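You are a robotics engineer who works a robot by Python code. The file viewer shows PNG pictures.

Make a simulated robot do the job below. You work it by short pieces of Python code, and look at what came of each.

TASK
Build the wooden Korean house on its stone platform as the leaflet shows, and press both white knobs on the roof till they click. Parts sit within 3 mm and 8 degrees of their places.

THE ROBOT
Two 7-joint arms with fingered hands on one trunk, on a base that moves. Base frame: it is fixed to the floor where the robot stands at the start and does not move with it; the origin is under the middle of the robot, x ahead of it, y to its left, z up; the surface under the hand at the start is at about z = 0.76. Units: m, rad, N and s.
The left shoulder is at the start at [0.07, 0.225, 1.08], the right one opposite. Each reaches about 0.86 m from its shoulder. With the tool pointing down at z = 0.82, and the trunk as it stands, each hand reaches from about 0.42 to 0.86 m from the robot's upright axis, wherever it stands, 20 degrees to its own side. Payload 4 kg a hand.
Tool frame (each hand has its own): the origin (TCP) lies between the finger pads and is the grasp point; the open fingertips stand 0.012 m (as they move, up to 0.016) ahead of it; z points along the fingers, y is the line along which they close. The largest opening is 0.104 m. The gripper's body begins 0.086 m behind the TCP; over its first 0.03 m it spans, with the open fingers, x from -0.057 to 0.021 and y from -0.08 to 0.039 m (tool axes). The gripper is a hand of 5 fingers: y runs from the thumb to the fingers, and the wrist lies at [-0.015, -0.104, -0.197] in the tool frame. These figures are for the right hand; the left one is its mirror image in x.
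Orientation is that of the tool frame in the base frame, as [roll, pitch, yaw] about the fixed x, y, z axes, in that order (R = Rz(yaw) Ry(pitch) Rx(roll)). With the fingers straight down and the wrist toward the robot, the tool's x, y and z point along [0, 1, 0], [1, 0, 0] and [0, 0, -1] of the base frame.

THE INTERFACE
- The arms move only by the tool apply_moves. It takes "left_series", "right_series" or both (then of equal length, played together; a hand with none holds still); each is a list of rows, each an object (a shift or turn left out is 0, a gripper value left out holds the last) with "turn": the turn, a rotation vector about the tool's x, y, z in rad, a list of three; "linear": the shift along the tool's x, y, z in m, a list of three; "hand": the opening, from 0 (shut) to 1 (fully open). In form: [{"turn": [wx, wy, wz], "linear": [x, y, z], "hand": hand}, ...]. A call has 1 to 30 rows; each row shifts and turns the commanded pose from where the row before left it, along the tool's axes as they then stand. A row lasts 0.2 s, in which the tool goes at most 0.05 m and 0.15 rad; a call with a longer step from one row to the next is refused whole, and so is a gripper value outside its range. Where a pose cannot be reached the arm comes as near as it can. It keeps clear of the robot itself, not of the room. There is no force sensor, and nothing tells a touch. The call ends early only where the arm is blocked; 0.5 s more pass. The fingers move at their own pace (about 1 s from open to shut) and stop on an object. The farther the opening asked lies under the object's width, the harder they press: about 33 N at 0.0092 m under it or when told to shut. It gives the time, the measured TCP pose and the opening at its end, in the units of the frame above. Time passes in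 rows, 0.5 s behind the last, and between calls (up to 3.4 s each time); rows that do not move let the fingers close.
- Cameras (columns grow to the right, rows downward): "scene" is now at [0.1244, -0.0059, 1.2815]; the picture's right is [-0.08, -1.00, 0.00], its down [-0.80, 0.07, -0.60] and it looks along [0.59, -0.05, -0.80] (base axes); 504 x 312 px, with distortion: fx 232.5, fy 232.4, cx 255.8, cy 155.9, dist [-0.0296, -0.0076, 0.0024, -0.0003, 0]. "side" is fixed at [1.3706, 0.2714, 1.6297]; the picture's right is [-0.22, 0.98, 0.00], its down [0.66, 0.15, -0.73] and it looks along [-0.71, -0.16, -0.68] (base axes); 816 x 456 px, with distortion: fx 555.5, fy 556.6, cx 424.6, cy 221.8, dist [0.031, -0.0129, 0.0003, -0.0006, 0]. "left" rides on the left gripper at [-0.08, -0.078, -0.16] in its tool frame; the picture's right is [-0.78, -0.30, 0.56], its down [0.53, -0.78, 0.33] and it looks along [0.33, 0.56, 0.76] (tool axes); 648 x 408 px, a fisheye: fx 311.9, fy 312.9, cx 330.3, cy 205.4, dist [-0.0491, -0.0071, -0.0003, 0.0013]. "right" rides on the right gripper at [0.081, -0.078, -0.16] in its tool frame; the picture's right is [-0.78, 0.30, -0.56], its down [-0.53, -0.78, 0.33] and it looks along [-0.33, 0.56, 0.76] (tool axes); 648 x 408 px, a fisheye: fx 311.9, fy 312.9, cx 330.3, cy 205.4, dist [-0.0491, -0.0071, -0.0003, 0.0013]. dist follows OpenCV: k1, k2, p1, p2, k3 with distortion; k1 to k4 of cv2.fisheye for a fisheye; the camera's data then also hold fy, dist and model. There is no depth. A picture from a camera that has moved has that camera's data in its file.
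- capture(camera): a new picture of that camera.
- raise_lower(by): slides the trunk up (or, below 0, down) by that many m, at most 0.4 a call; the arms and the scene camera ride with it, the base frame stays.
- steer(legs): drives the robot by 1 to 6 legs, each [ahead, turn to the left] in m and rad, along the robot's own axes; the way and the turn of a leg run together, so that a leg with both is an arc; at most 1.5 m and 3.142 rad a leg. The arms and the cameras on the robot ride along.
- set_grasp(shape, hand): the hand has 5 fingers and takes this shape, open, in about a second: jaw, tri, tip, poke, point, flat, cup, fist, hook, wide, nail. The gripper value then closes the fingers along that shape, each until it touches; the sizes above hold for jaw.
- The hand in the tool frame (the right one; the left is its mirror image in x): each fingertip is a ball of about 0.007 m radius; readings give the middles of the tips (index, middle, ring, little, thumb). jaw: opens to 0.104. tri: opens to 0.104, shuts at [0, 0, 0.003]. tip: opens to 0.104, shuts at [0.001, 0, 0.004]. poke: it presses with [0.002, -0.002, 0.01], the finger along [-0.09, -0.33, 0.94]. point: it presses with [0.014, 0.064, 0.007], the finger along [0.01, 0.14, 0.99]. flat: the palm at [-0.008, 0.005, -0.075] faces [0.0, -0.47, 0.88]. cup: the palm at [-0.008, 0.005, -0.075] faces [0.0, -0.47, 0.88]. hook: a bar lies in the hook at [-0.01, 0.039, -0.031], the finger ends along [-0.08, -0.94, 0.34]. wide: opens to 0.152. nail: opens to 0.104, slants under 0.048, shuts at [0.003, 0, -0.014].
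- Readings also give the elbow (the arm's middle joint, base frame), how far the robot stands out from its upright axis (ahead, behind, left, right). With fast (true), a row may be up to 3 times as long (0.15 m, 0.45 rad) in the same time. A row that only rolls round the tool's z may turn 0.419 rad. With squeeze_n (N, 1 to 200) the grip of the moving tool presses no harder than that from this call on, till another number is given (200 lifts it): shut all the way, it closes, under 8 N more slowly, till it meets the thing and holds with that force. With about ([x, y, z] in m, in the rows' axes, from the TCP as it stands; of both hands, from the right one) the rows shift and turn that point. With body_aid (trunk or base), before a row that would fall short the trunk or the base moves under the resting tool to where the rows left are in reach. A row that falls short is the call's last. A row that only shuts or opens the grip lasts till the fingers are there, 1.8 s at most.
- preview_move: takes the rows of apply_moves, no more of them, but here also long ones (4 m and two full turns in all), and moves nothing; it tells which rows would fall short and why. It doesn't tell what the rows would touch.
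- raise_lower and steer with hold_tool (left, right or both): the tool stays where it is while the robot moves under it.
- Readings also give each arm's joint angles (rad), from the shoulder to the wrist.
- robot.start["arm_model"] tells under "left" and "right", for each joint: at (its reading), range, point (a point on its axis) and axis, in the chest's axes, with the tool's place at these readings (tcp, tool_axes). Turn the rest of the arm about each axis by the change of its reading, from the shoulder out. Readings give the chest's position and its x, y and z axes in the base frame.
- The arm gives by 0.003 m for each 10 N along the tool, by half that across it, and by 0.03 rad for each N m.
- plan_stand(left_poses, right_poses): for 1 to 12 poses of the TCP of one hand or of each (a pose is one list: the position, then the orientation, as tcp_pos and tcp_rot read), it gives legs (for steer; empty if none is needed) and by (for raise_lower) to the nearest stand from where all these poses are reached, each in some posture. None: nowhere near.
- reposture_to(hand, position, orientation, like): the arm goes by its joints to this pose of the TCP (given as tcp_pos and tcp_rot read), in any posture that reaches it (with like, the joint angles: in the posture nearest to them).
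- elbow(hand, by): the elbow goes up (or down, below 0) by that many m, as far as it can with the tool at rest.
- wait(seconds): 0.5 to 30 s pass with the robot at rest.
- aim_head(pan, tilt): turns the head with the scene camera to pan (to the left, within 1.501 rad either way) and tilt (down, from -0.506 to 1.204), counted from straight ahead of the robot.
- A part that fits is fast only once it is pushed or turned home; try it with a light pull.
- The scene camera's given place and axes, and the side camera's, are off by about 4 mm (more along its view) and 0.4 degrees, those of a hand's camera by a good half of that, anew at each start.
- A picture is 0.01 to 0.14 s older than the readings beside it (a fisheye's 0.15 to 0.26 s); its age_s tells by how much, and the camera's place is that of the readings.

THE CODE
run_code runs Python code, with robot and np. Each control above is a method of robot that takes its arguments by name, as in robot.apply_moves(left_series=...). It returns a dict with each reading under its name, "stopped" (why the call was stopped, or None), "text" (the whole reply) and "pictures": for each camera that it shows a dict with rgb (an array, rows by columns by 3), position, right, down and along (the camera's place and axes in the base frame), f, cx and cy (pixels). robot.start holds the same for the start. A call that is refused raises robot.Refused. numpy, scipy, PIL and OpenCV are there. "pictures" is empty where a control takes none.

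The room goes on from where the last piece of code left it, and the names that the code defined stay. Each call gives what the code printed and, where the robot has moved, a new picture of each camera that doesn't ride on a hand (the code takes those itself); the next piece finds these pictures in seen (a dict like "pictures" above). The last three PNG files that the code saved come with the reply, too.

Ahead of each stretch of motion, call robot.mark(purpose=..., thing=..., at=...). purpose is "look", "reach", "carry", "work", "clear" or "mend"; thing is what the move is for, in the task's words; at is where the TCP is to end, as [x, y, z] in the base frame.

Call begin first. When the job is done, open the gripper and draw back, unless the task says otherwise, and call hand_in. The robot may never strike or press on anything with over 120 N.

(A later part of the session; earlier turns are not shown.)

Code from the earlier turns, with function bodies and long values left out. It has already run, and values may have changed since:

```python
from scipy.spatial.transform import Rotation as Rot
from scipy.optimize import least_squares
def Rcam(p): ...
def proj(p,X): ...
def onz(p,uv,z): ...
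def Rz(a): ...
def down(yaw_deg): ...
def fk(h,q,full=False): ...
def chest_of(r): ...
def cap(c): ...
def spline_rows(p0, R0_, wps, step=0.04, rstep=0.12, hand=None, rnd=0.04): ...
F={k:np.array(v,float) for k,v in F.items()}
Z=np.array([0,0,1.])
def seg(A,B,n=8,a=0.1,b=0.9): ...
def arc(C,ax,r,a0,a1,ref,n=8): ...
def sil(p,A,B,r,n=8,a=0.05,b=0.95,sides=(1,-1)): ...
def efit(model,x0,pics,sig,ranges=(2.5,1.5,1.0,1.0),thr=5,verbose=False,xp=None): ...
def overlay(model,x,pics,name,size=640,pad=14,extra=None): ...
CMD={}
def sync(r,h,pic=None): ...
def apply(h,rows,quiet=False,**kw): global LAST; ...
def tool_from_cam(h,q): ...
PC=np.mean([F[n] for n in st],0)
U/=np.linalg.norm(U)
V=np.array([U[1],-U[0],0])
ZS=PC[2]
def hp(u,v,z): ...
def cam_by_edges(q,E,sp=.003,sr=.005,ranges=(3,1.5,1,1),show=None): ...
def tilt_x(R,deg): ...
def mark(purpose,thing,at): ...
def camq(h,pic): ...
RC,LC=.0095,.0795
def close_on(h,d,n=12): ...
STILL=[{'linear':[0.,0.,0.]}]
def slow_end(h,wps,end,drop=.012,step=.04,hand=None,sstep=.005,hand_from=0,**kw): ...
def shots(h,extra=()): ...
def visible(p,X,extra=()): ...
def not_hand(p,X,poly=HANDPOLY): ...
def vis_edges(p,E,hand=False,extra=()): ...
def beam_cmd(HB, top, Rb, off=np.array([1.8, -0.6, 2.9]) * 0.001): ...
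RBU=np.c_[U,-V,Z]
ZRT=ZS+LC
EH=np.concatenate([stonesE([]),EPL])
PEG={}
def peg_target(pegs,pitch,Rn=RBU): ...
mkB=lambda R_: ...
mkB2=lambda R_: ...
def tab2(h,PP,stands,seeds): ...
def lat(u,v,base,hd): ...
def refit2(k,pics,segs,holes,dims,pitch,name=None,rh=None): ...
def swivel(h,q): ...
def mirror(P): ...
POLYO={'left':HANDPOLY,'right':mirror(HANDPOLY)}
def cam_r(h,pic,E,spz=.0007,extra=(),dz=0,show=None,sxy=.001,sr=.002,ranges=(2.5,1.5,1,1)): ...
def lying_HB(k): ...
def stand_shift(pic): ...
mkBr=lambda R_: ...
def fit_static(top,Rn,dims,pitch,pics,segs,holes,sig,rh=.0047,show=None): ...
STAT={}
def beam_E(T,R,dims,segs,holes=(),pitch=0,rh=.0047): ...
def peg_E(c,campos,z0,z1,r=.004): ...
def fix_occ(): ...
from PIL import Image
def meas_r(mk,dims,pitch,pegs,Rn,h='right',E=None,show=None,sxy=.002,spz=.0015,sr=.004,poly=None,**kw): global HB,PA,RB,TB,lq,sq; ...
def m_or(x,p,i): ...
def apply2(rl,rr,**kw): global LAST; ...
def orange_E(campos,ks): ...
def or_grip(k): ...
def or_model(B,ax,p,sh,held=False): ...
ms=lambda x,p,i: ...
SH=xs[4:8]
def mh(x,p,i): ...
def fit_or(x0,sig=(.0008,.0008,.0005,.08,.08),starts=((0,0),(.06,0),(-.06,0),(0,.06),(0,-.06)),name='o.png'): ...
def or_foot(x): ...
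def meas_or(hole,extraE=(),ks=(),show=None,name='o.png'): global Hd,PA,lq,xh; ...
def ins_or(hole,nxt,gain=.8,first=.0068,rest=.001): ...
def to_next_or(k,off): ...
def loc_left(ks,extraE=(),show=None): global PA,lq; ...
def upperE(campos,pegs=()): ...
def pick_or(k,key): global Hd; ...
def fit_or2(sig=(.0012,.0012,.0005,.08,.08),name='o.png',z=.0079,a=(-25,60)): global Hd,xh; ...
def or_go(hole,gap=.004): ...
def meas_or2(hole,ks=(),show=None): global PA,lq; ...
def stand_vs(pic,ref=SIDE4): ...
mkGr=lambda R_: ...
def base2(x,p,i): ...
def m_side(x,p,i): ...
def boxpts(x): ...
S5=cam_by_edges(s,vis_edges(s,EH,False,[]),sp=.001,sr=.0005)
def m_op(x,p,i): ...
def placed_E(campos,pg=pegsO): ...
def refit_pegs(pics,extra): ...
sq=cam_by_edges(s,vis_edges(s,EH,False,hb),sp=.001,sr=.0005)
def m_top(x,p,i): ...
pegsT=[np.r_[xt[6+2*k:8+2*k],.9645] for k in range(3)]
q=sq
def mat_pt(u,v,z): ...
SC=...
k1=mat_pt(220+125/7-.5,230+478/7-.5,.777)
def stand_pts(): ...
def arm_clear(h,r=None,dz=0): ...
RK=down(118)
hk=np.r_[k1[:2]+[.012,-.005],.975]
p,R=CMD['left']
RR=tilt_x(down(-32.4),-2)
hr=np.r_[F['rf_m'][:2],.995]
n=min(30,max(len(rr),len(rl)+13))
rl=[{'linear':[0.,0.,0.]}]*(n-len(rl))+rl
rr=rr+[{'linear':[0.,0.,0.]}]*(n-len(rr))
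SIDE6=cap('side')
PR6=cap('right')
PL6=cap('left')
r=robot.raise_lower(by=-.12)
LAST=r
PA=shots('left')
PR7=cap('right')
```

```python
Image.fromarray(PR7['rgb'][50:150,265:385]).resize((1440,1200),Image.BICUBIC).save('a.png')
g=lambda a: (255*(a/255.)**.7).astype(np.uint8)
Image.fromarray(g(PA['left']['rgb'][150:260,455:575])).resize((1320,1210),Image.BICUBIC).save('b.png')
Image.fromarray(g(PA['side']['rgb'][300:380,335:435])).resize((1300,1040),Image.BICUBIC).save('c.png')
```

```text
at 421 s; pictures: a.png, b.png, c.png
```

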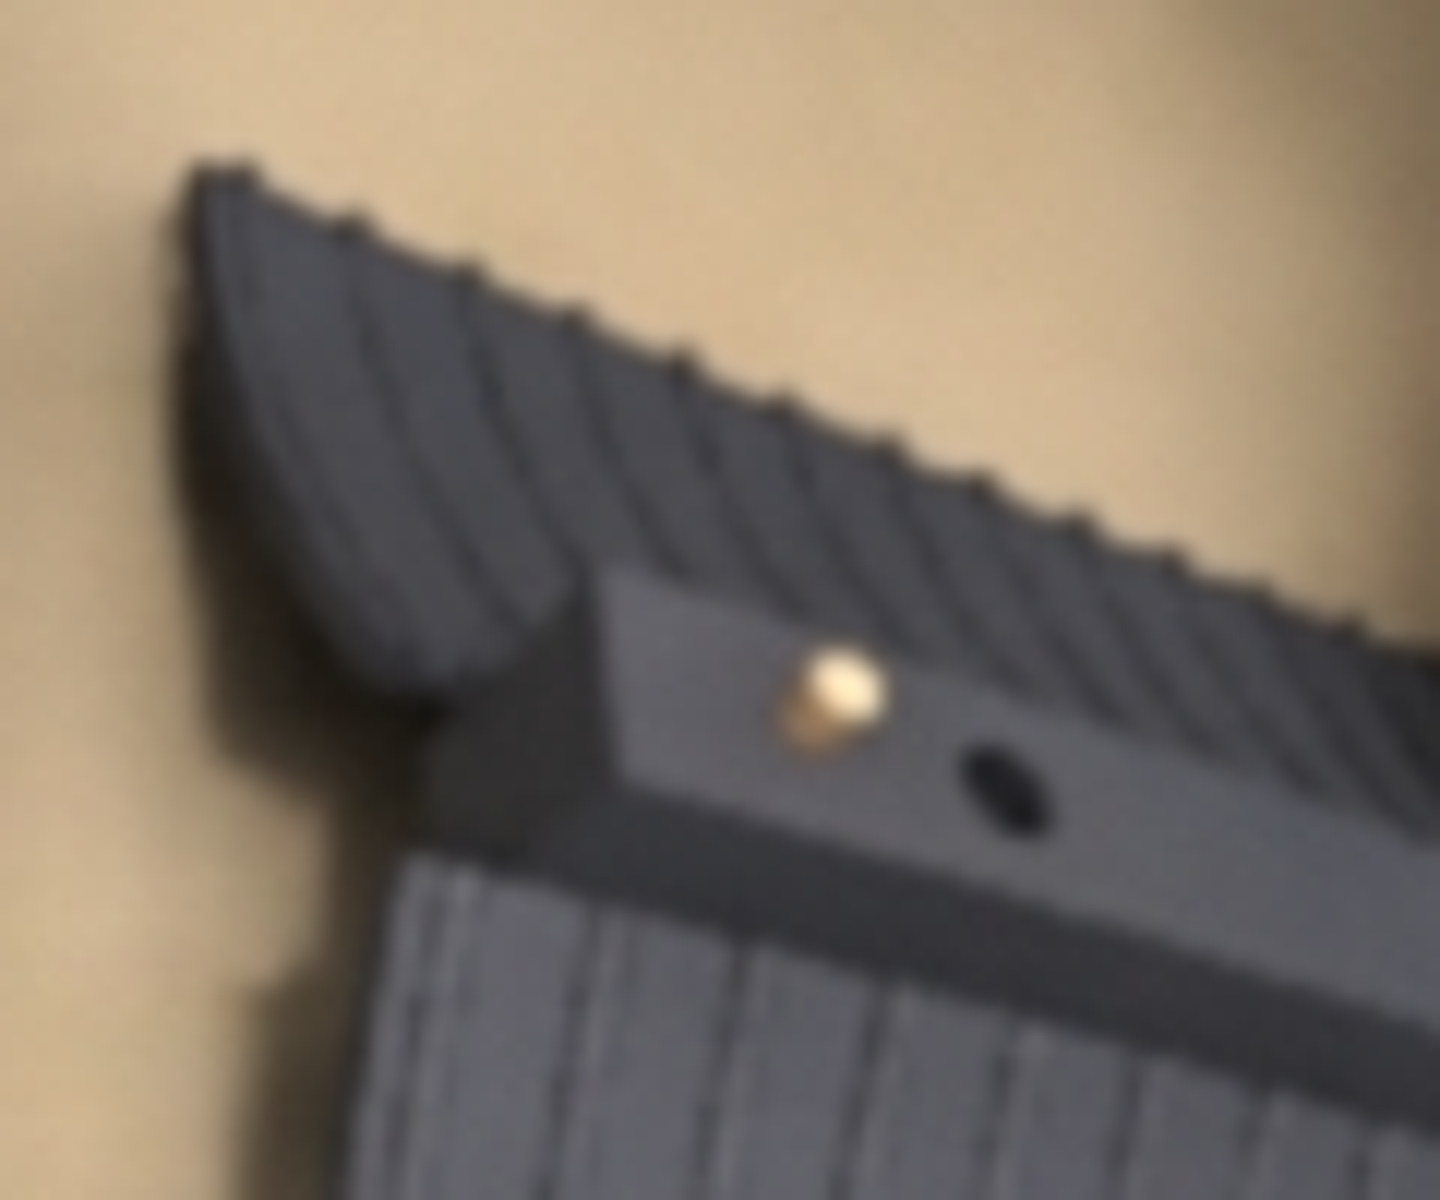

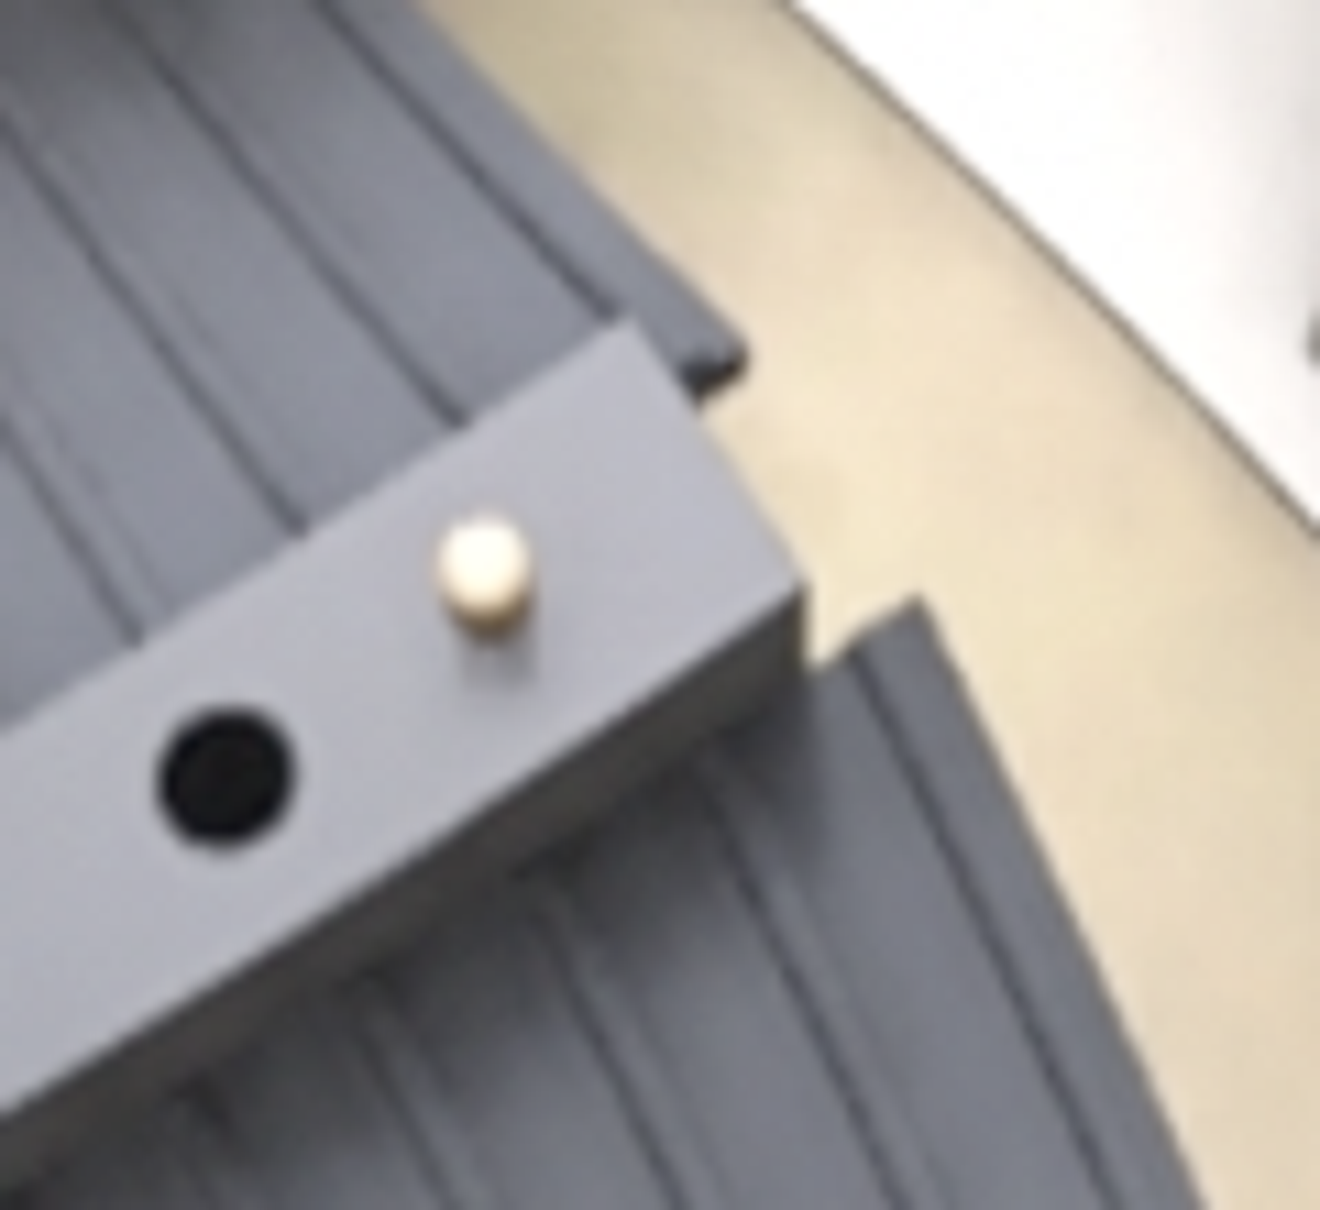

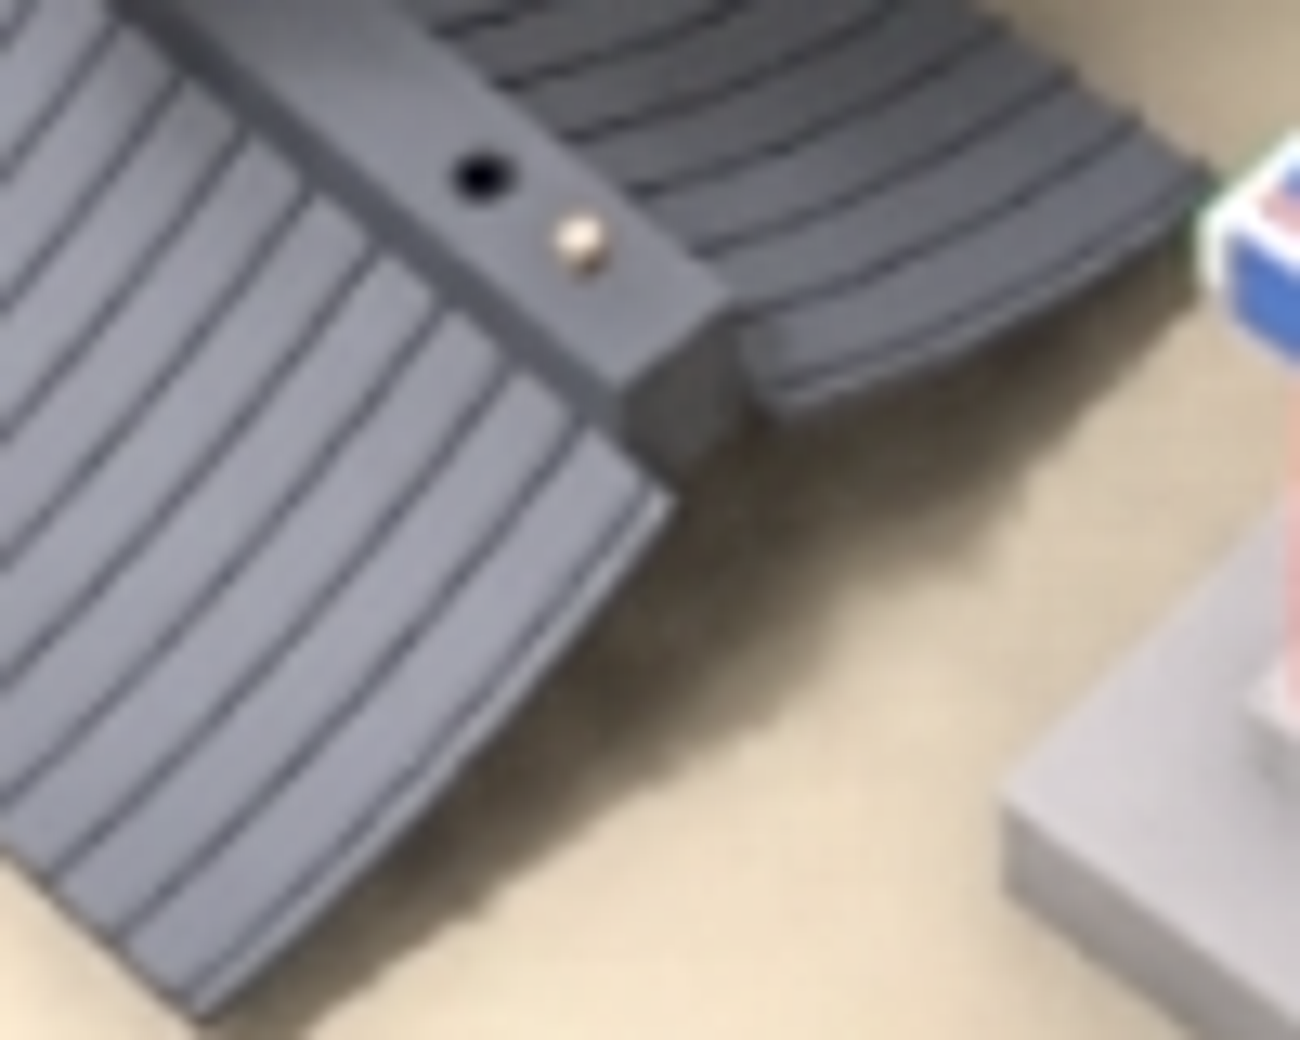

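```python
lq7=camq('left',PA['left']);rq7=camq('right',PR7)
# roof frame: a along ridge (+U), b toward the front (-V), n up.  dims: w,Lr,Hr,Ls,hs,E,D,pa,ph
def rpt(d,name):
    w,Lr,Hr,Ls,hs,E,D,pa,ph=d[:9];k,sa,sb=name
    return np.array({'hole':(.085*sa,0,0),'top':(Lr*sa,w*sb,0),'bot':(Lr*sa,w*sb,-Hr),'sl':(Ls*sa,w*sb,-hs),'eave':(Ls*sa,E*sb,-D),'pin':(pa*sa,0,ph)}[k])
def px(o,z,u,v): return (o[0]+u/z-.5,o[1]+v/z-.5)
obsR=[(('top',-1,1),px((265,50),12,598,563)),(('top',-1,-1),px((265,50),12,622,775)),(('bot',-1,1),px((265,50),12,425,725)),(('sl',-1,-1),px((265,50),12,405,855)),(('eave',-1,1),px((265,50),12,205,168)),(('pin',-1,0),px((265,50),12,845,690)),(('hole',-1,0),px((265,50),12,1008,790)),(('hole',0,0),px((0,0),2,810,270)),(('eave',-1,-1),px((0,0),2,581,440))]
obsL=[(('top',-1,-1),px((455,150),11,632,315)),(('top',-1,1),px((455,150),11,808,580)),(('sl',-1,-1),px((455,150),11,748,350)),(('sl',-1,1),px((455,150),11,920,592)),(('pin',-1,0),px((455,150),11,483,565)),(('hole',-1,0),px((455,150),11,225,778)),(('hole',0,0),px((0,0),2,751,558)),(('eave',-1,1),px((0,0),2,1168,615)),(('eave',-1,-1),px((0,0),2,945,257))]
obsS=[(('top',1,-1),px((335,300),13,618,390)),(('top',1,1),px((335,300),13,738,302)),(('bot',1,1),px((335,300),13,755,415)),(('sl',1,-1),px((335,300),13,678,492)),(('sl',1,1),px((335,300),13,785,412)),(('eave',1,-1),px((335,300),13,200,1015)),(('pin',1,0),px((335,300),13,580,238)),(('hole',1,0),px((335,300),13,482,178))]+[(n,px((220,230),7,*uv)) for n,uv in[(('hole',-1,0),(669,243)),(('hole',0,0),(858,407)),(('eave',-1,-1),(308,445)),(('eave',-1,1),(852,100)),(('top',-1,-1),(558,187)),(('top',-1,1),(612,158)),(('pin',-1,0),(621,195))]]
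def Rroof(yaw): return Rz(yaw)@RBU
def movecam(q,x):
    R=Rot.from_rotvec(x[3:6]).as_matrix();q2=dict(q);q2['position']=q['position']+x[:3];q2['right'],q2['down'],q2['along']=Rcam(q)@R.T;return q2
def res(x):
    R=Rroof(x[3]);o=[]
    for q,ob in((sq,obsS),(movecam(lq7,x[13:19]),obsL),(movecam(rq7,x[19:25]),obsR)):
        X=np.array([x[:3]+R@rpt(x[4:13],n) for n,_ in ob]);o.append((proj(q,X)-np.array([uv for _,uv in ob])).ravel()/.4)
    return np.r_[np.concatenate(o),x[13:25]/np.tile([.002]*3+[.005]*3,2)]
x0=np.r_[F['rf_m'],np.radians(-4.4),.012,.124,.02,.13,.011,.098,.055,.105,.006,np.zeros(12)]
s_=least_squares(res,x0,loss='soft_l1',x_scale=.001);xr=s_.x;print(xr[:4].round(4),'dims',(xr[4:13]*1000).round(1),'cams',(xr[13:]*1000).round(1));print((res(xr)[:-12]*.4).round(1))
```

```text
[ 0.727  -0.0331  0.826  -0.0789] dims [ 10.8 125.1  26.6 134.6  16.6  98.   46.1 106.    5.6] cams [-0.2 -0.1  0.6 -0.   3.8 -1.1 -0.1  1.3 -1.7 -1.2  0.1 -0.4]
[ 0.1 -0.2 -0.1 -0.4 -0.8 -0.2 -0.5  0.7  0.2 -0.2 -0.3  0.5  0.3 -0.1  0.3 -0.1  0.2  0.3  0.3  0.1 -0.4  0.2 -0.3 -0.1 -0.4  0.8  0.7 -0.6  0.3 -0.2  0.  -0.1  0.  -0.6  0.1 -0.1 -0.6 -0.  -0.   0.2 -0.  -0.1  0.   0.4 -0.1  0.2  0.7  0.1 -0.2
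  0.  -0.1 -0.1  0.5  1.3  0.2  0.3 -0.4 -0.5 -0.1 -0.1 -0.   0.   0.1  0.4  0.1 -1.1]
at 421 s; pictures: none, as the robot has not moved
```

```python
RD=xr[4:13].copy();RHR=.0046
def roof_E(C,R,view,d=None):
    d=RD if d is None else d;w,Lr,Hr,Ls,hs,E,D,pa,ph=d[:9];rh=d[9] if len(d)>9 else RHR;a,b,n=R.T;P=lambda i,j,k: C+a*i+b*j+n*k;o=[]
    if view=='left':
        o+=[arc(P(j*.085,0,0),n,rh,0,330,a,12) for j in(-1,0)]
        o+=[seg(P(-Lr,s*w,0),P(-.02,s*w,0),12,.04,1) for s in(1,-1)]+[seg(P(-Lr,w,0),P(-Lr,-w,0),5,.15,.85),arc(P(-pa,0,ph),n,.0028,100,260,b,6)]
    if view=='side':
        o+=[arc(P(j*.085,0,0),n,rh,0,330,a,12) for j in(-1,1)]
        o+=[seg(P(sa*Lr,s*w,0),P(sa*.062,s*w,0),9,.05,1) for s in(1,-1) for sa in(1,-1)]+[seg(P(Lr,w,0),P(Lr,-w,0),4,.15,.85),seg(P(-Lr,w,0),P(-Lr,-w,0),4,.15,.85)]
    if view=='right0':
        o+=[arc(P(j*.085,0,0),n,rh,0,330,a,12) for j in(-1,0)]
        o+=[seg(P(-Lr,s*w,0),P(-.01,s*w,0),12,.04,1) for s in(1,-1)]+[seg(P(-Lr,w,0),P(-Lr,-w,0),5,.15,.85)]
    return np.concatenate(o)
cams=[S5,movecam(lq7,xr[13:19]),movecam(rq7,xr[19:25])];views=['side','left','right0']
def mroof(x,p,i):
    d=RD.copy();d[0]=x[4];d[1]=x[5];d[7]=x[6];C=x[:3]+(x[8:11] if i==1 else x[11:14] if i==2 else 0)
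    return roof_E(C,Rroof(x[3]),views[i],np.r_[d,x[7]])
x0=np.r_[xr[:4],RD[0],RD[1],RD[7],RHR,np.zeros(6)]
xe=efit(mroof,x0,cams,[.002,.002,.002,.02,.001,.001,.001,.0005]+[.001]*6,ranges=(2.5,1.5,1,1),thr=4);print(xe[:4].round(4),(xe[4:]*1000).round(2),efit.rms)
overlay(mroof,xe,cams,'o.png',size=560,pad=10)
RD[0],RD[1],RD[7]=xe[4:7];RHR=xe[7]
pv,Rv=tool_from_cam('left',cams[1]);Croof=xe[:3]+xe[8:11];print('ridge top in tool',Rv.T@(Croof-pv)*1000,'pv-cmd',(pv-CMD['left'][0])*1000,Rv.T@Rroof(xe[3]))
```

```text
[ 0.727  -0.0333  0.8257 -0.0782] [ 11.11 124.96 106.24   4.62  -0.12   0.18  -0.18  -0.09   0.19   0.16] [(0.1, 68, 68), (0.11, 59, 59), (0.15, 52, 53)]
ridge top in tool [-0.834102   -4.42866581 50.95721707] pv-cmd [ 0.62114542 -0.40188466 -0.19495211] [[ 0.99994039  0.01089001 -0.0007946 ]
 [ 0.01091127 -0.99931747  0.03529213]
 [-0.00040973 -0.0352987  -0.99937672]]
at 421 s; pictures: o.png
```

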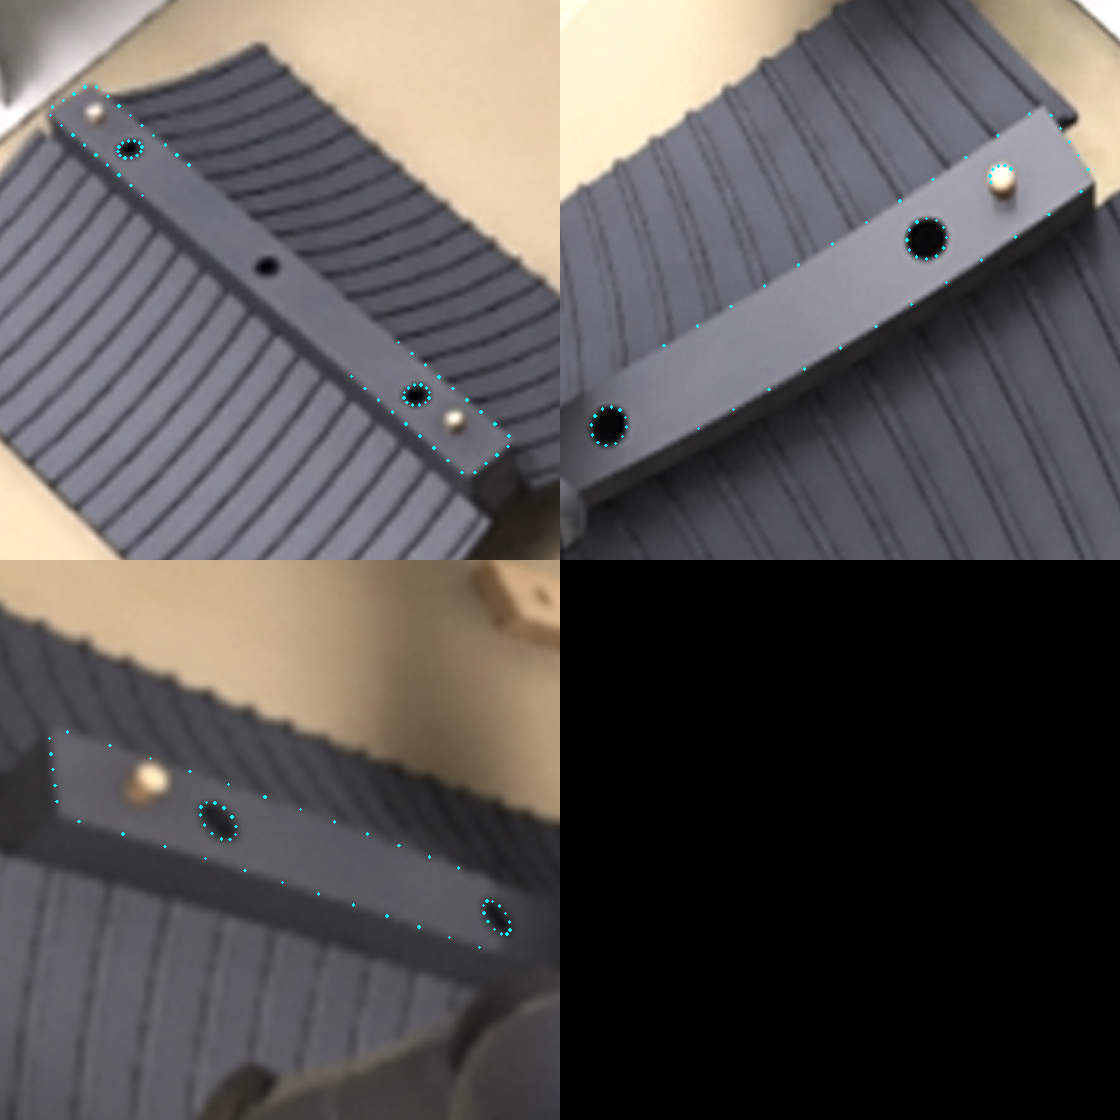

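```python
RR=tilt_x(down(-28+np.degrees(xe[3])),-2);off=pv-CMD['left'][0]
g=Croof-Z*.0005-off+Z*.0005
mark('reach','roof',g)
r=slow_end('left',[(g+Z*.034,RR)],(g,RR),drop=.012,step=.015,sstep=.006)
PA=shots('left');lq=camq('left',PA['left']);pv,Rv=tool_from_cam('left',lq)
def fit_roof1(q,C0,R0_,view='left',sig=(.003,.003,.003,.004,.004,.02),name=None,starts=((0,0,0),)):
    m=lambda x,p,i: roof_E(x[:3],Rot.from_rotvec(x[3:]).as_matrix()@R0_,view);best=None;x0=np.r_[C0,0,0,0]
    for s in starts:
        x=efit(m,x0+np.r_[s,0,0,0],[q],sig,ranges=(4,2.5,1.5,1),thr=4,xp=x0);mm=efit.rms[0];sc=(mm[0] or 1)+2*(1-mm[1]/mm[2])
        if best is None or sc<best[0]: best=(sc,x,efit.rms)
    x=best[1];print('roof fit',((x-x0)*1000).round(1),best[2])
    if name: overlay(m,x,[q],name,size=800,pad=20)
    return x[:3],Rot.from_rotvec(x[3:]).as_matrix()@R0_
C1,R1_=fit_roof1(lq,Croof,Rroof(xe[3]),name='o.png',starts=((0,0,0),(0,0,.002),(0,0,-.002),(.002,0,0),(-.002,0,0)))
d=Rv.T@(C1-pv);print('ridge top in tool',d*1000)
if abs(d[1])<.003 and abs(d[0])<.003 and -.004<d[2]<.003:
    r=close_on('left',[d[0]*.7,d[1]*.7,max(0,d[2]+.0005)],n=30)
```

```text
t 422.9 cmd [ 0.7263 -0.0327  0.8258] dev(mm) [-0.2 -1.2 -0.4] rot(mrad) [-2. -3. -5.] open 0.0426 stopped None q [0.83, -0.2, -1.52, 1.11, 0.47, -0.83, 0.58]
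roof fit [-0.3  0.5 -0.5  0.3  1.1  1.1] [(0.11, 59, 59)]
ridge top in tool [0.85626476 0.0866676  0.95053852]
t 424.8 cmd [ 0.7267 -0.0322  0.8243] dev(mm) [ 1.   0.2 -1.2] rot(mrad) [-2. -4. -3.] open 0.0142 stopped None q [0.83, -0.2, -1.52, 1.1, 0.47, -0.82, 0.58]
  tips [[-0.0079, 0.0135, 0.0043], [0.0042, 0.0134, 0.0034], [0.0245, -0.0073, -0.0601], [0.0358, -0.008, -0.0662], [-0.0013, -0.0163, 0.0029]] (array([-0.00196791, -0.00081705]), np.float64(0.01549734578879976))
at 425 s; pictures: scene, side, o.png
```

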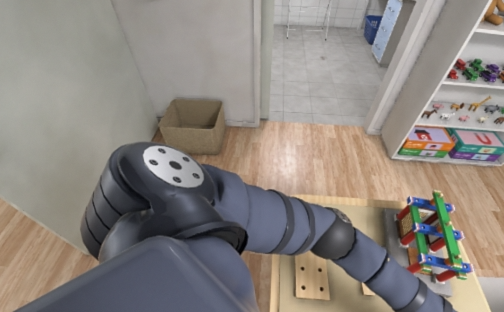

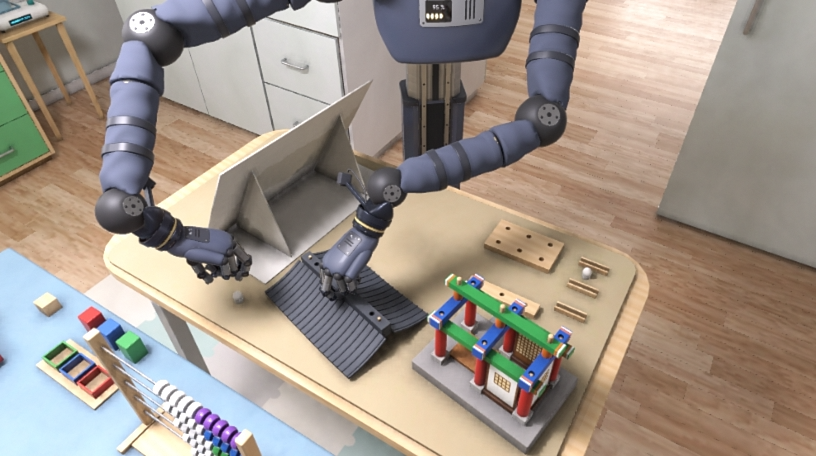

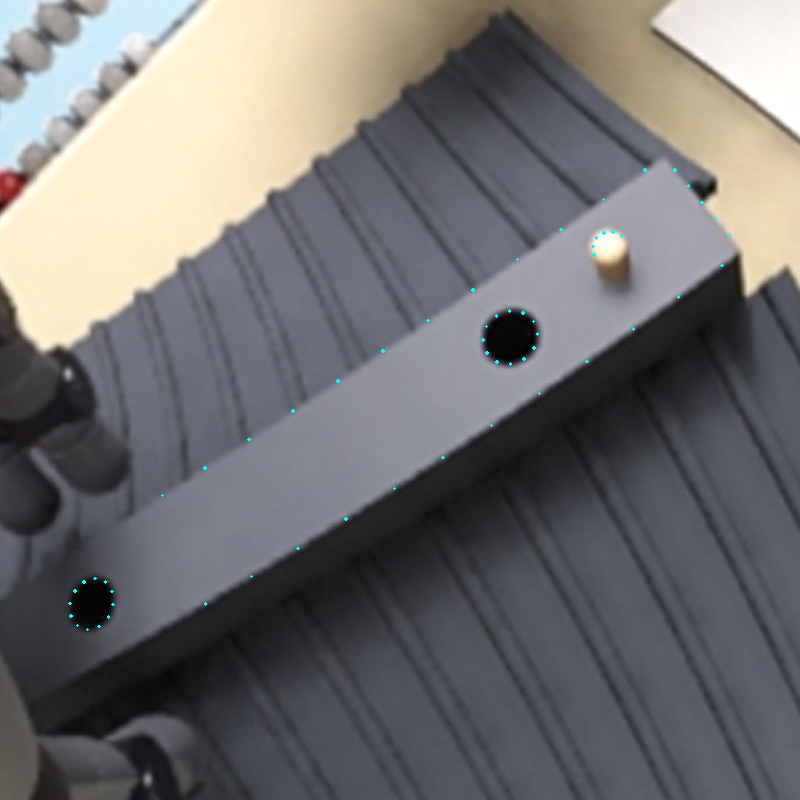

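```python
PA=shots('left');lq=camq('left',PA['left']);pv,Rv=tool_from_cam('left',lq)
def fit_roofh(q,C0,R0_,view='left',sig=(.003,.003,.003,.05,.05,.05),name='o.png',rots=((0,0,0),),starts=((0,0,0),)):
    m=lambda x,p,i: roof_E(x[:3],Rot.from_rotvec(x[3:]).as_matrix()@R0_,view);best=None;x0=np.r_[C0,0,0,0]
    for s in starts:
      for w in rots:
        x=efit(m,x0+np.r_[s,R0_@np.array(w)],[q],sig,ranges=(4,2.5,1.5,1),thr=4,xp=x0);mm=efit.rms[0];sc=(mm[0] or 1)+2*(1-mm[1]/mm[2])
        if best is None or sc<best[0]: best=(sc,x,efit.rms,efit.sd)
    x=best[1];print('roof fit',((x-x0)[:3]*1000).round(1),np.degrees(R0_.T@x[3:]).round(2),best[2],'sd',(best[3]*1000).round(1))
    if name: overlay(m,x,[q],name,size=800,pad=40)
    return x[:3],Rot.from_rotvec(x[3:]).as_matrix()@R0_
C2,R2_=fit_roofh(lq,C1,R1_,rots=[(0,0,a) for a in(0,.03,-.03,.06,-.06)],starts=((0,0,0),tuple(-V*.002),tuple(V*.002)))
print('ridge top in tool',Rv.T@(C2-pv)*1000)
```

```text
roof fit [-1.4  0.4  0.9] [ 0.19  0.01 -0.69] [(0.15, 59, 59)] sd [0.1 0.1 0.2 4.9 7.5 2.7]
ridge top in tool [-0.13748106 -1.29236023 -2.24896853]
at 427 s; pictures: o.png
```

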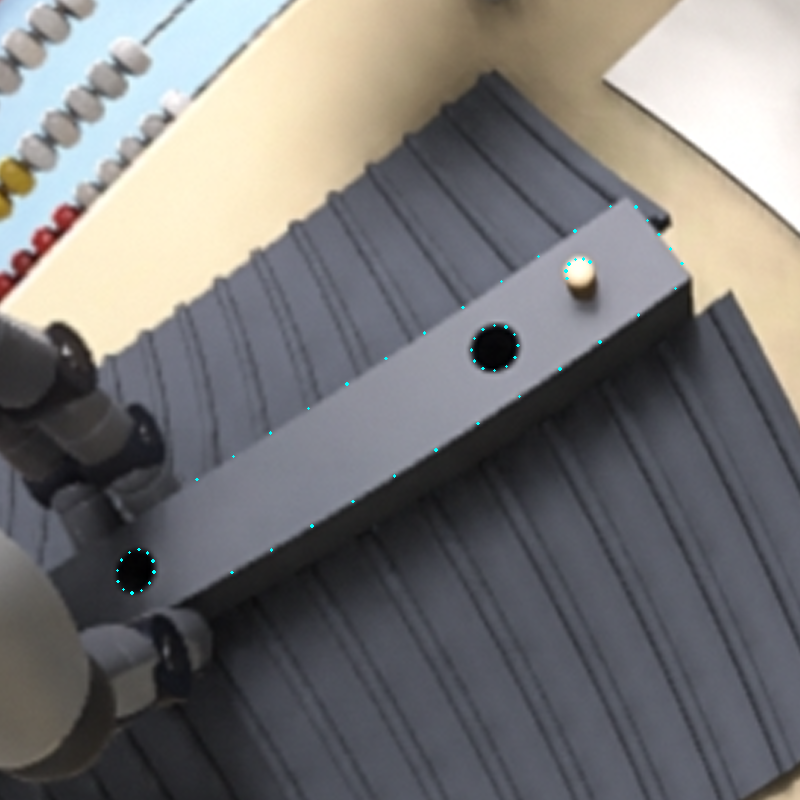

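```python
HR=(Rv.T@(C2-pv),Rv.T@R2_)
mark('carry','roof',hp(0,0,1.008))
p,R=CMD['left']
r=apply('left',spline_rows(p,R,[(p+Z*.012,R)],step=.005,rnd=0)+spline_rows(p+Z*.012,R,[(p+Z*.03,R)],step=.009,rnd=0)+STILL)
PA=shots('left');lq=camq('left',PA['left']);pv,Rv=tool_from_cam('left',lq)
C3,R3_=fit_roofh(lq,pv+Rv@HR[0],Rv@HR[1],rots=[(0,b,a) for a in(0,.02,-.02) for b in(0,.04,-.04)])
print('ridge top in tool',Rv.T@(C3-pv)*1000,'world roll,pitch,yaw',np.degrees(Rot.from_matrix(RBU.T@R3_).as_rotvec()).round(2),r['left_fingertips'])
```

```text
t 428.2 cmd [ 0.7267 -0.0322  0.8543] dev(mm) [-0.8 -1.   0.1] rot(mrad) [ 0. -1. -5.] open 0.0133 stopped None q [0.86, -0.18, -1.49, 1.2, 0.49, -0.9, 0.58]
roof fit [-1.1 -2.1  0.4] [ 1.18 -1.31 -0.9 ] [(0.14, 28, 59)] sd [ 0.5  0.1  0.7 16.2 18.6  8.4]
ridge top in tool [-2.48881079 -1.03580834 -2.60471554] world roll,pitch,yaw [ 1.37 -1.23 -5.91] [[-0.0082, 0.0149, 0.0037], [0.0088, 0.0128, 0.0036], [0.0257, -0.0041, -0.066], [0.0371, -0.0045, -0.0706], [-0.0026, -0.0163, 0.002]]
at 428 s; pictures: scene, side, o.png
```

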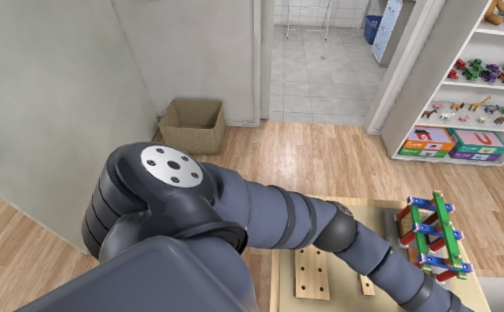

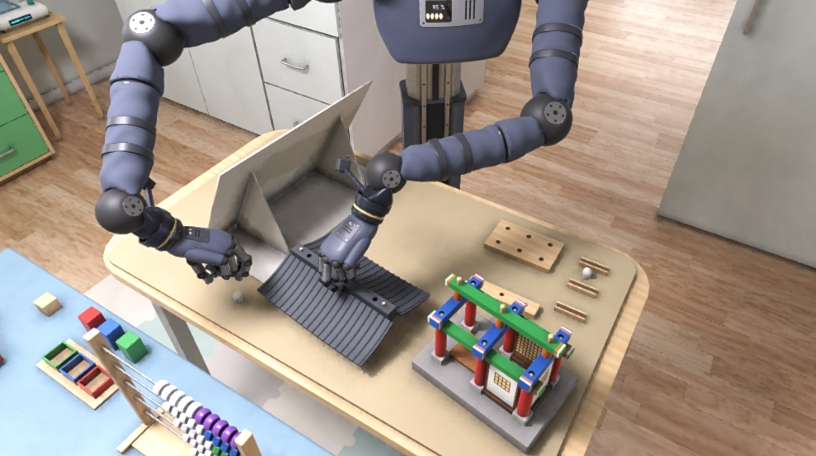

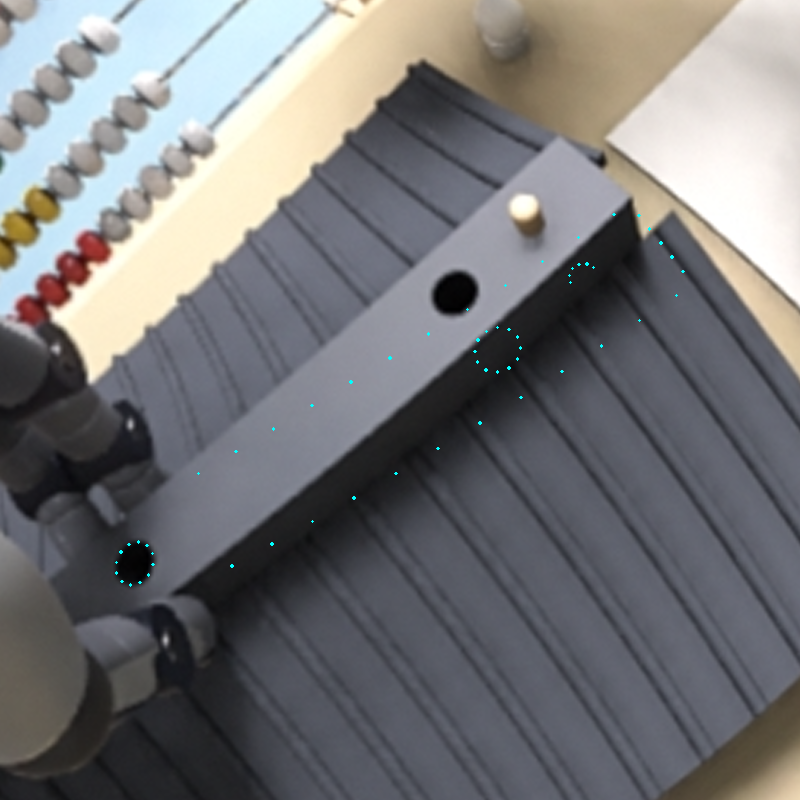

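```python
PA=shots('left');lq=camq('left',PA['left']);pv,Rv=tool_from_cam('left',lq)
C3,R3_=fit_roofh(lq,pv+Rv@HR[0],Rz(np.radians(9))@Rv@HR[1],rots=[(0,b,a) for a in(0,.025,-.025,.05,-.05) for b in(0,.04,-.04)])
print('ridge top in tool',Rv.T@(C3-pv)*1000,'world roll,pitch,yaw',np.degrees(Rot.from_matrix(RBU.T@R3_).as_rotvec()).round(2))
s=camq('side',PA['side']);sq=cam_by_edges(s,vis_edges(s,EH,False,[]),sp=.001,sr=.0005)
C3s,R3s=fit_roofh(sq,C3,R3_,view='side',sig=(.003,.003,.001,.01,.01,.05),name='s.png',rots=[(0,0,a) for a in(0,.03,-.03)])
```

```text
roof fit [-0.7 -2.  -0.2] [ 1.38  1.29 -0.87] [(0.17, 59, 59)] sd [0.2 0.1 0.3 4.8 6.9 3.3]
ridge top in tool [-2.24799359 -0.82106933 -2.0088391 ] world roll,pitch,yaw [1.58 1.48 3.12]
roof fit [-0.2 -0.2  0.1] [-0.01  0.12 -0.58] [(0.09, 67, 68)] sd [0.8 0.4 0.9 4.5 8.1 2. ]
at 428 s; pictures: o.png, s.png
```

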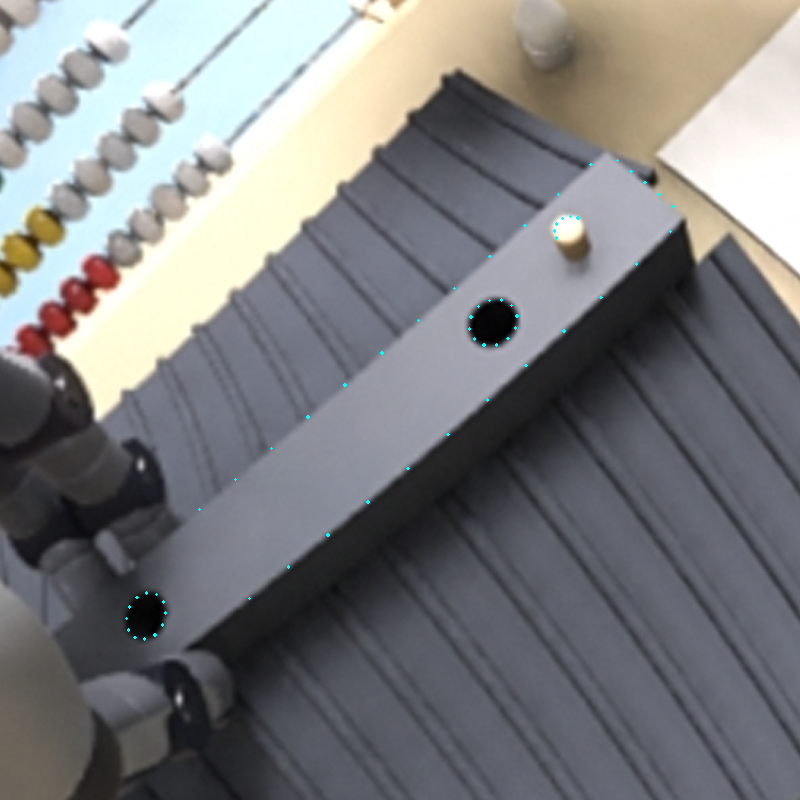

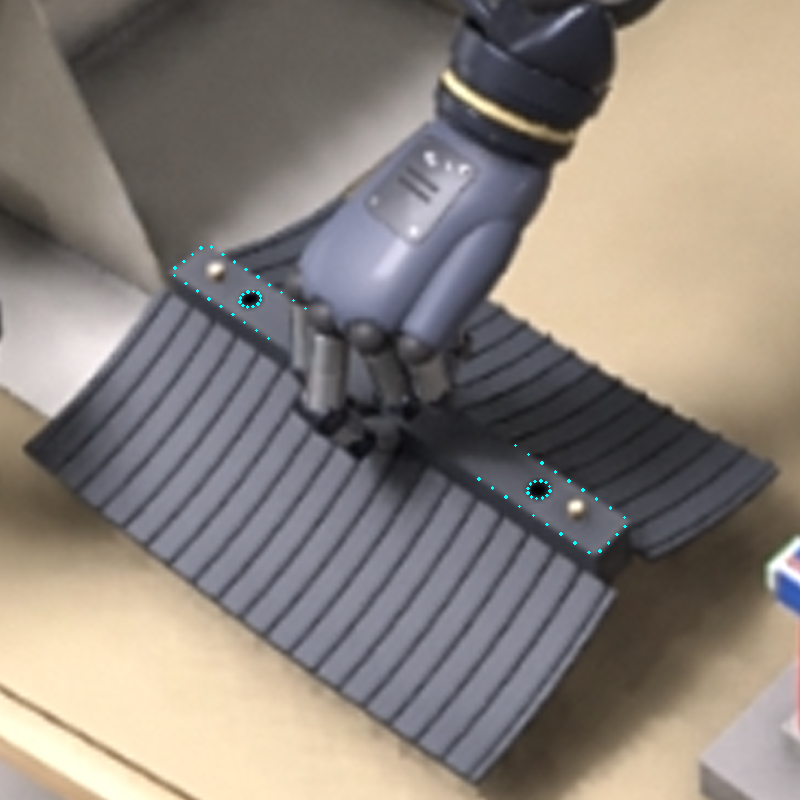

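```python
HR=(Rv.T@(C3-pv),Rv.T@R3_)
cT,RtT=peg_target(pegsT,.085,RBU);print(cT,np.degrees(Rot.from_matrix(RBU.T@RtT).as_rotvec()))
HRG=.026
off=pv-CMD['left'][0];pe,Re=beam_cmd(HR,cT+Z*(HRG+.019),RtT,off=np.array([0,0,0.]));print(pe,np.degrees(Rot.from_matrix(down(-28).T@Re).as_rotvec()))
p,R=CMD['left'];p1=p+U*.03-V*.02+Z*.014
rows=spline_rows(p,R,[(p1,R)],step=.014,rnd=0)+spline_rows(p1,R,[(p1+Z*.04,R),(np.r_[(p1+U*.005)[:2],1.035],Re),(np.r_[(p1+U*.06-V*.02)[:2],1.055],Re),(np.r_[(pe-U*.03)[:2],1.055],Re),(pe+Z*.018,Re)],step=.03,rnd=.02)+spline_rows(pe+Z*.018,Re,[(pe,Re)],step=.006,rnd=0)+STILL+STILL
print(len(rows),robot.preview_move(left_series=rows[:30])['text'][:30])
mark('carry','roof',pe)
r=apply('left',rows);print(r['left_fingertips'])
PA=shots('left');PR=cap('right');PC_=cap('scene')
Image.fromarray(PA['left']['rgb']).save('l.png');Image.fromarray(PR['rgb'][20:220,410:640]).resize((1150,1000),Image.BICUBIC).save('r.png')
```

```text
[0.81749885 0.26872748 0.9645    ] [ 0.          0.         -0.53912341]
[0.81962045 0.27002343 1.00760729] [-3.63558561  1.29774287  8.3314098 ]
25 every row is in reach
left fin
t 433.3 cmd [0.8196 0.27   1.0076] dev(mm) [ 1.8 -1.5 -0.2] rot(mrad) [ 1. -0. -7.] open 0.0138 stopped None q [1.2, 0.36, -1.25, 1.3, 1.27, -0.94, -0.16]
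[[-0.008, 0.0145, 0.0038], [0.0113, 0.0132, 0.0042], [0.0257, -0.0041, -0.066], [0.0371, -0.0045, -0.0706], [-0.0001, -0.0165, 0.0027]]
at 433 s; pictures: scene, side, l.png, r.png
```

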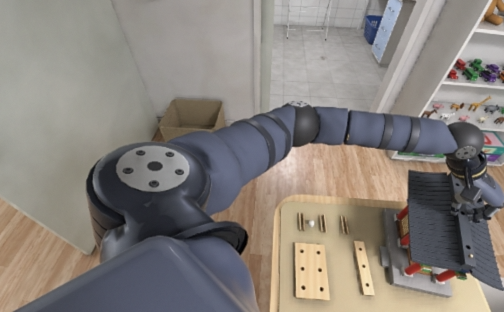

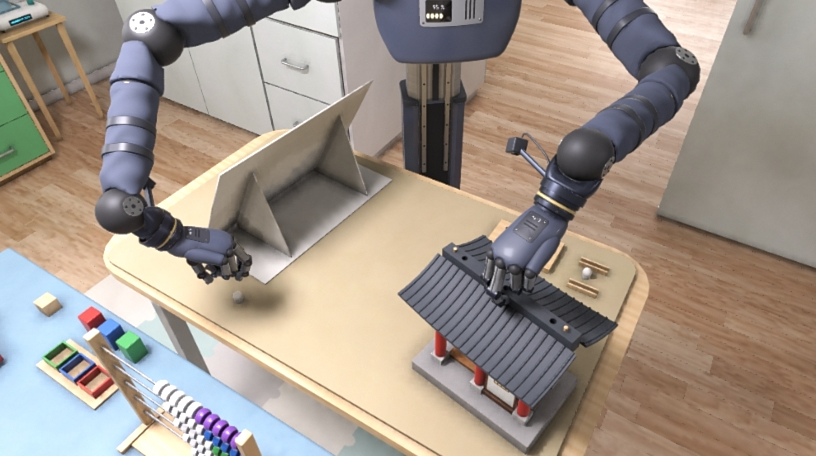

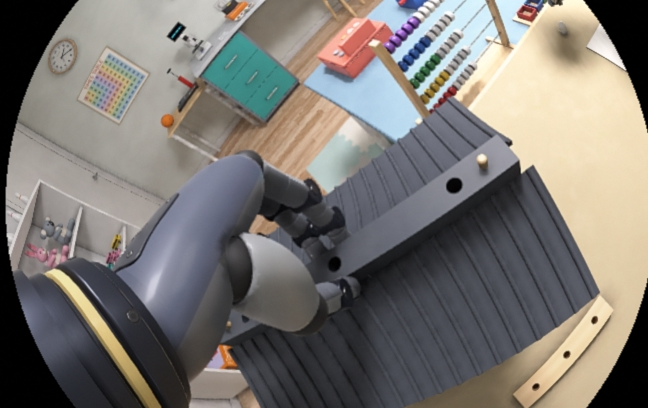

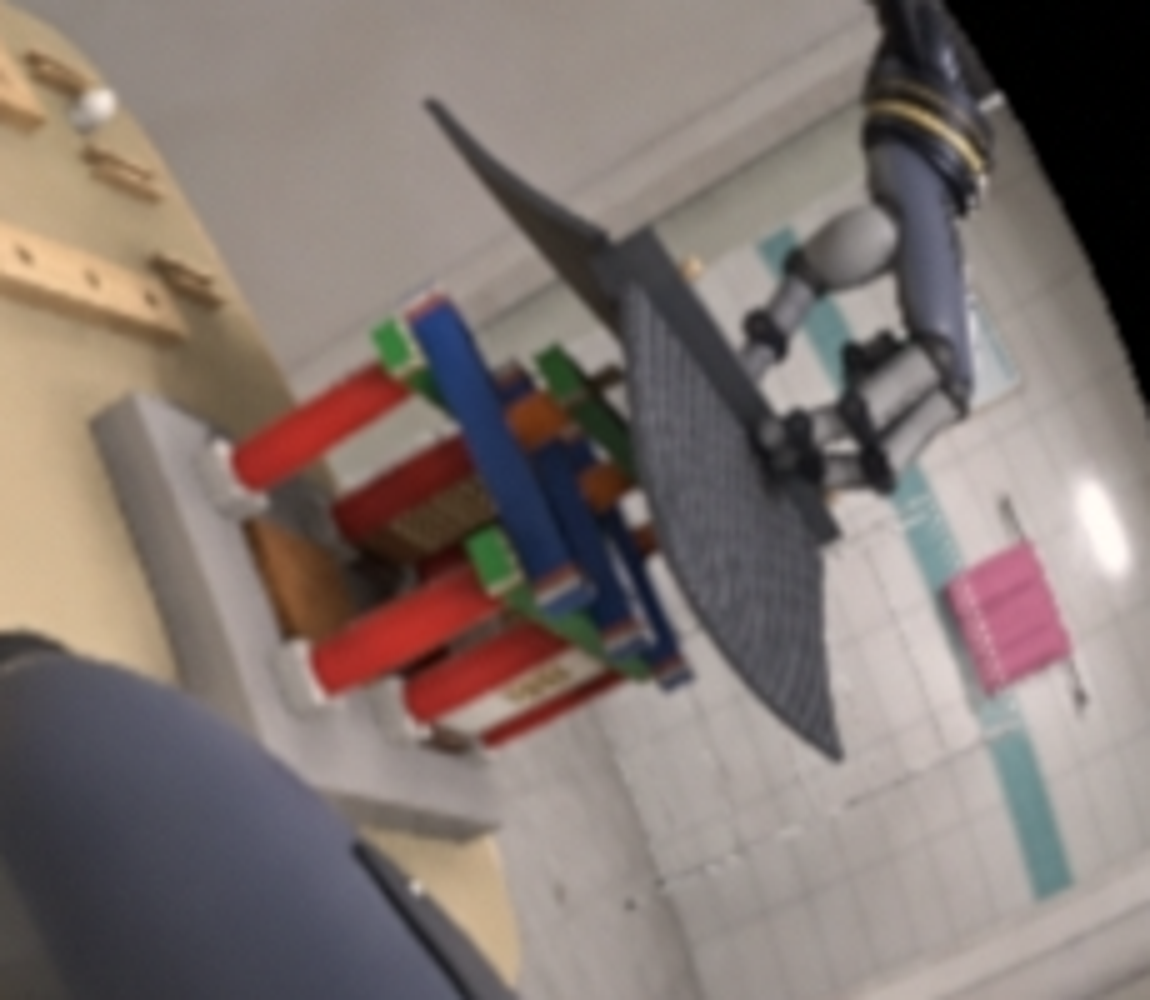

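```python
print(RC,ZRT,[k for k in PEG])
def house_right_E(campos):
    p={'position':campos};o=[]
    for k,v in(('st_fr',-.0425),('st_br',.0425)):
        o.append(sil(p,np.r_[(hp(-.085,v,0)[:2]+PEG[k][:2])/2,ZS],np.r_[PEG[k][:2],ZRT],RC,10,.12,.85))
    t,R=STAT['xR'];a,b,n=R.T;sg=np.sign((campos-t)@b)
    o+=[seg(t-a*.044+b*sg*.009-n*h,t+a*.044+b*sg*.009-n*h,12,0,1) for h in(0,.018)]
    t,R=STAT['g3'];a,b,n=R.T;e=t-a*.0985
    o+=[seg(e+b*.009,e+b*.009-n*.012,3,.25,.75),seg(e+b*.009-n*.012,e-b*.009-n*.012,3,.25,.75)]
    B=np.r_[pegsT[0][:2],.9174];o+=[sil(p,B,B+Z*SH[1],SH[0],4,.2,.7)]
    return np.concatenate(o)
def cam_fit(q,E,sp,sr,name=None,ranges=(4,2.5,1.5,1,1),starts=((0,0,0),)):
    c=q['position'];best=None
    def m2(x,p,i):
        R=Rot.from_rotvec(x[3:]).as_matrix();return np.c_[(E[:,:3]-c)@R.T+c+x[:3],E[:,3:]@R.T]
    for s in starts:
        x=efit(m2,np.r_[0,0,0,s],[q],[sp]*3+[sr]*3,ranges=ranges,thr=6,xp=np.zeros(6));mm=efit.rms[0];sc=(mm[0] or 1)+2*(1-mm[1]/mm[2])
        if best is None or sc<best[0]: best=(sc,x,efit.rms)
    x=best[1]
    if name: overlay(m2,x,[q],name,size=900,pad=20)
    R=Rot.from_rotvec(x[3:]).as_matrix();q2=dict(q);q2['position']=c-R.T@x[:3];q2['right'],q2['down'],q2['along']=Rcam(q)@R
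    print('cam',(-x*1000).round(1),best[2]);return q2
q=camq('right',PR);Er=np.concatenate([house_right_E(q['position']),EH[visible(q,EH[:,:3])&not_hand(q,EH[:,:3],POLYO['right'])&((EH[:,:3]-PC)@U<-.06)]])
rq=cam_fit(q,Er,.002,.006,'cam.png',starts=[(0,0,0),(.006,0,0),(-.006,0,0),(0,0,.006),(0,0,-.006)])
```

```text
0.0095 0.8864267094159737 ['st_fl', 'st_fm', 'st_br', 'st_bm', 'st_bl', 'st_fr']
cam [-0.3  2.2 -1.7 -3.7 -1.9  0. ] [(0.24, 108, 122)]
at 433 s; pictures: cam.png
```

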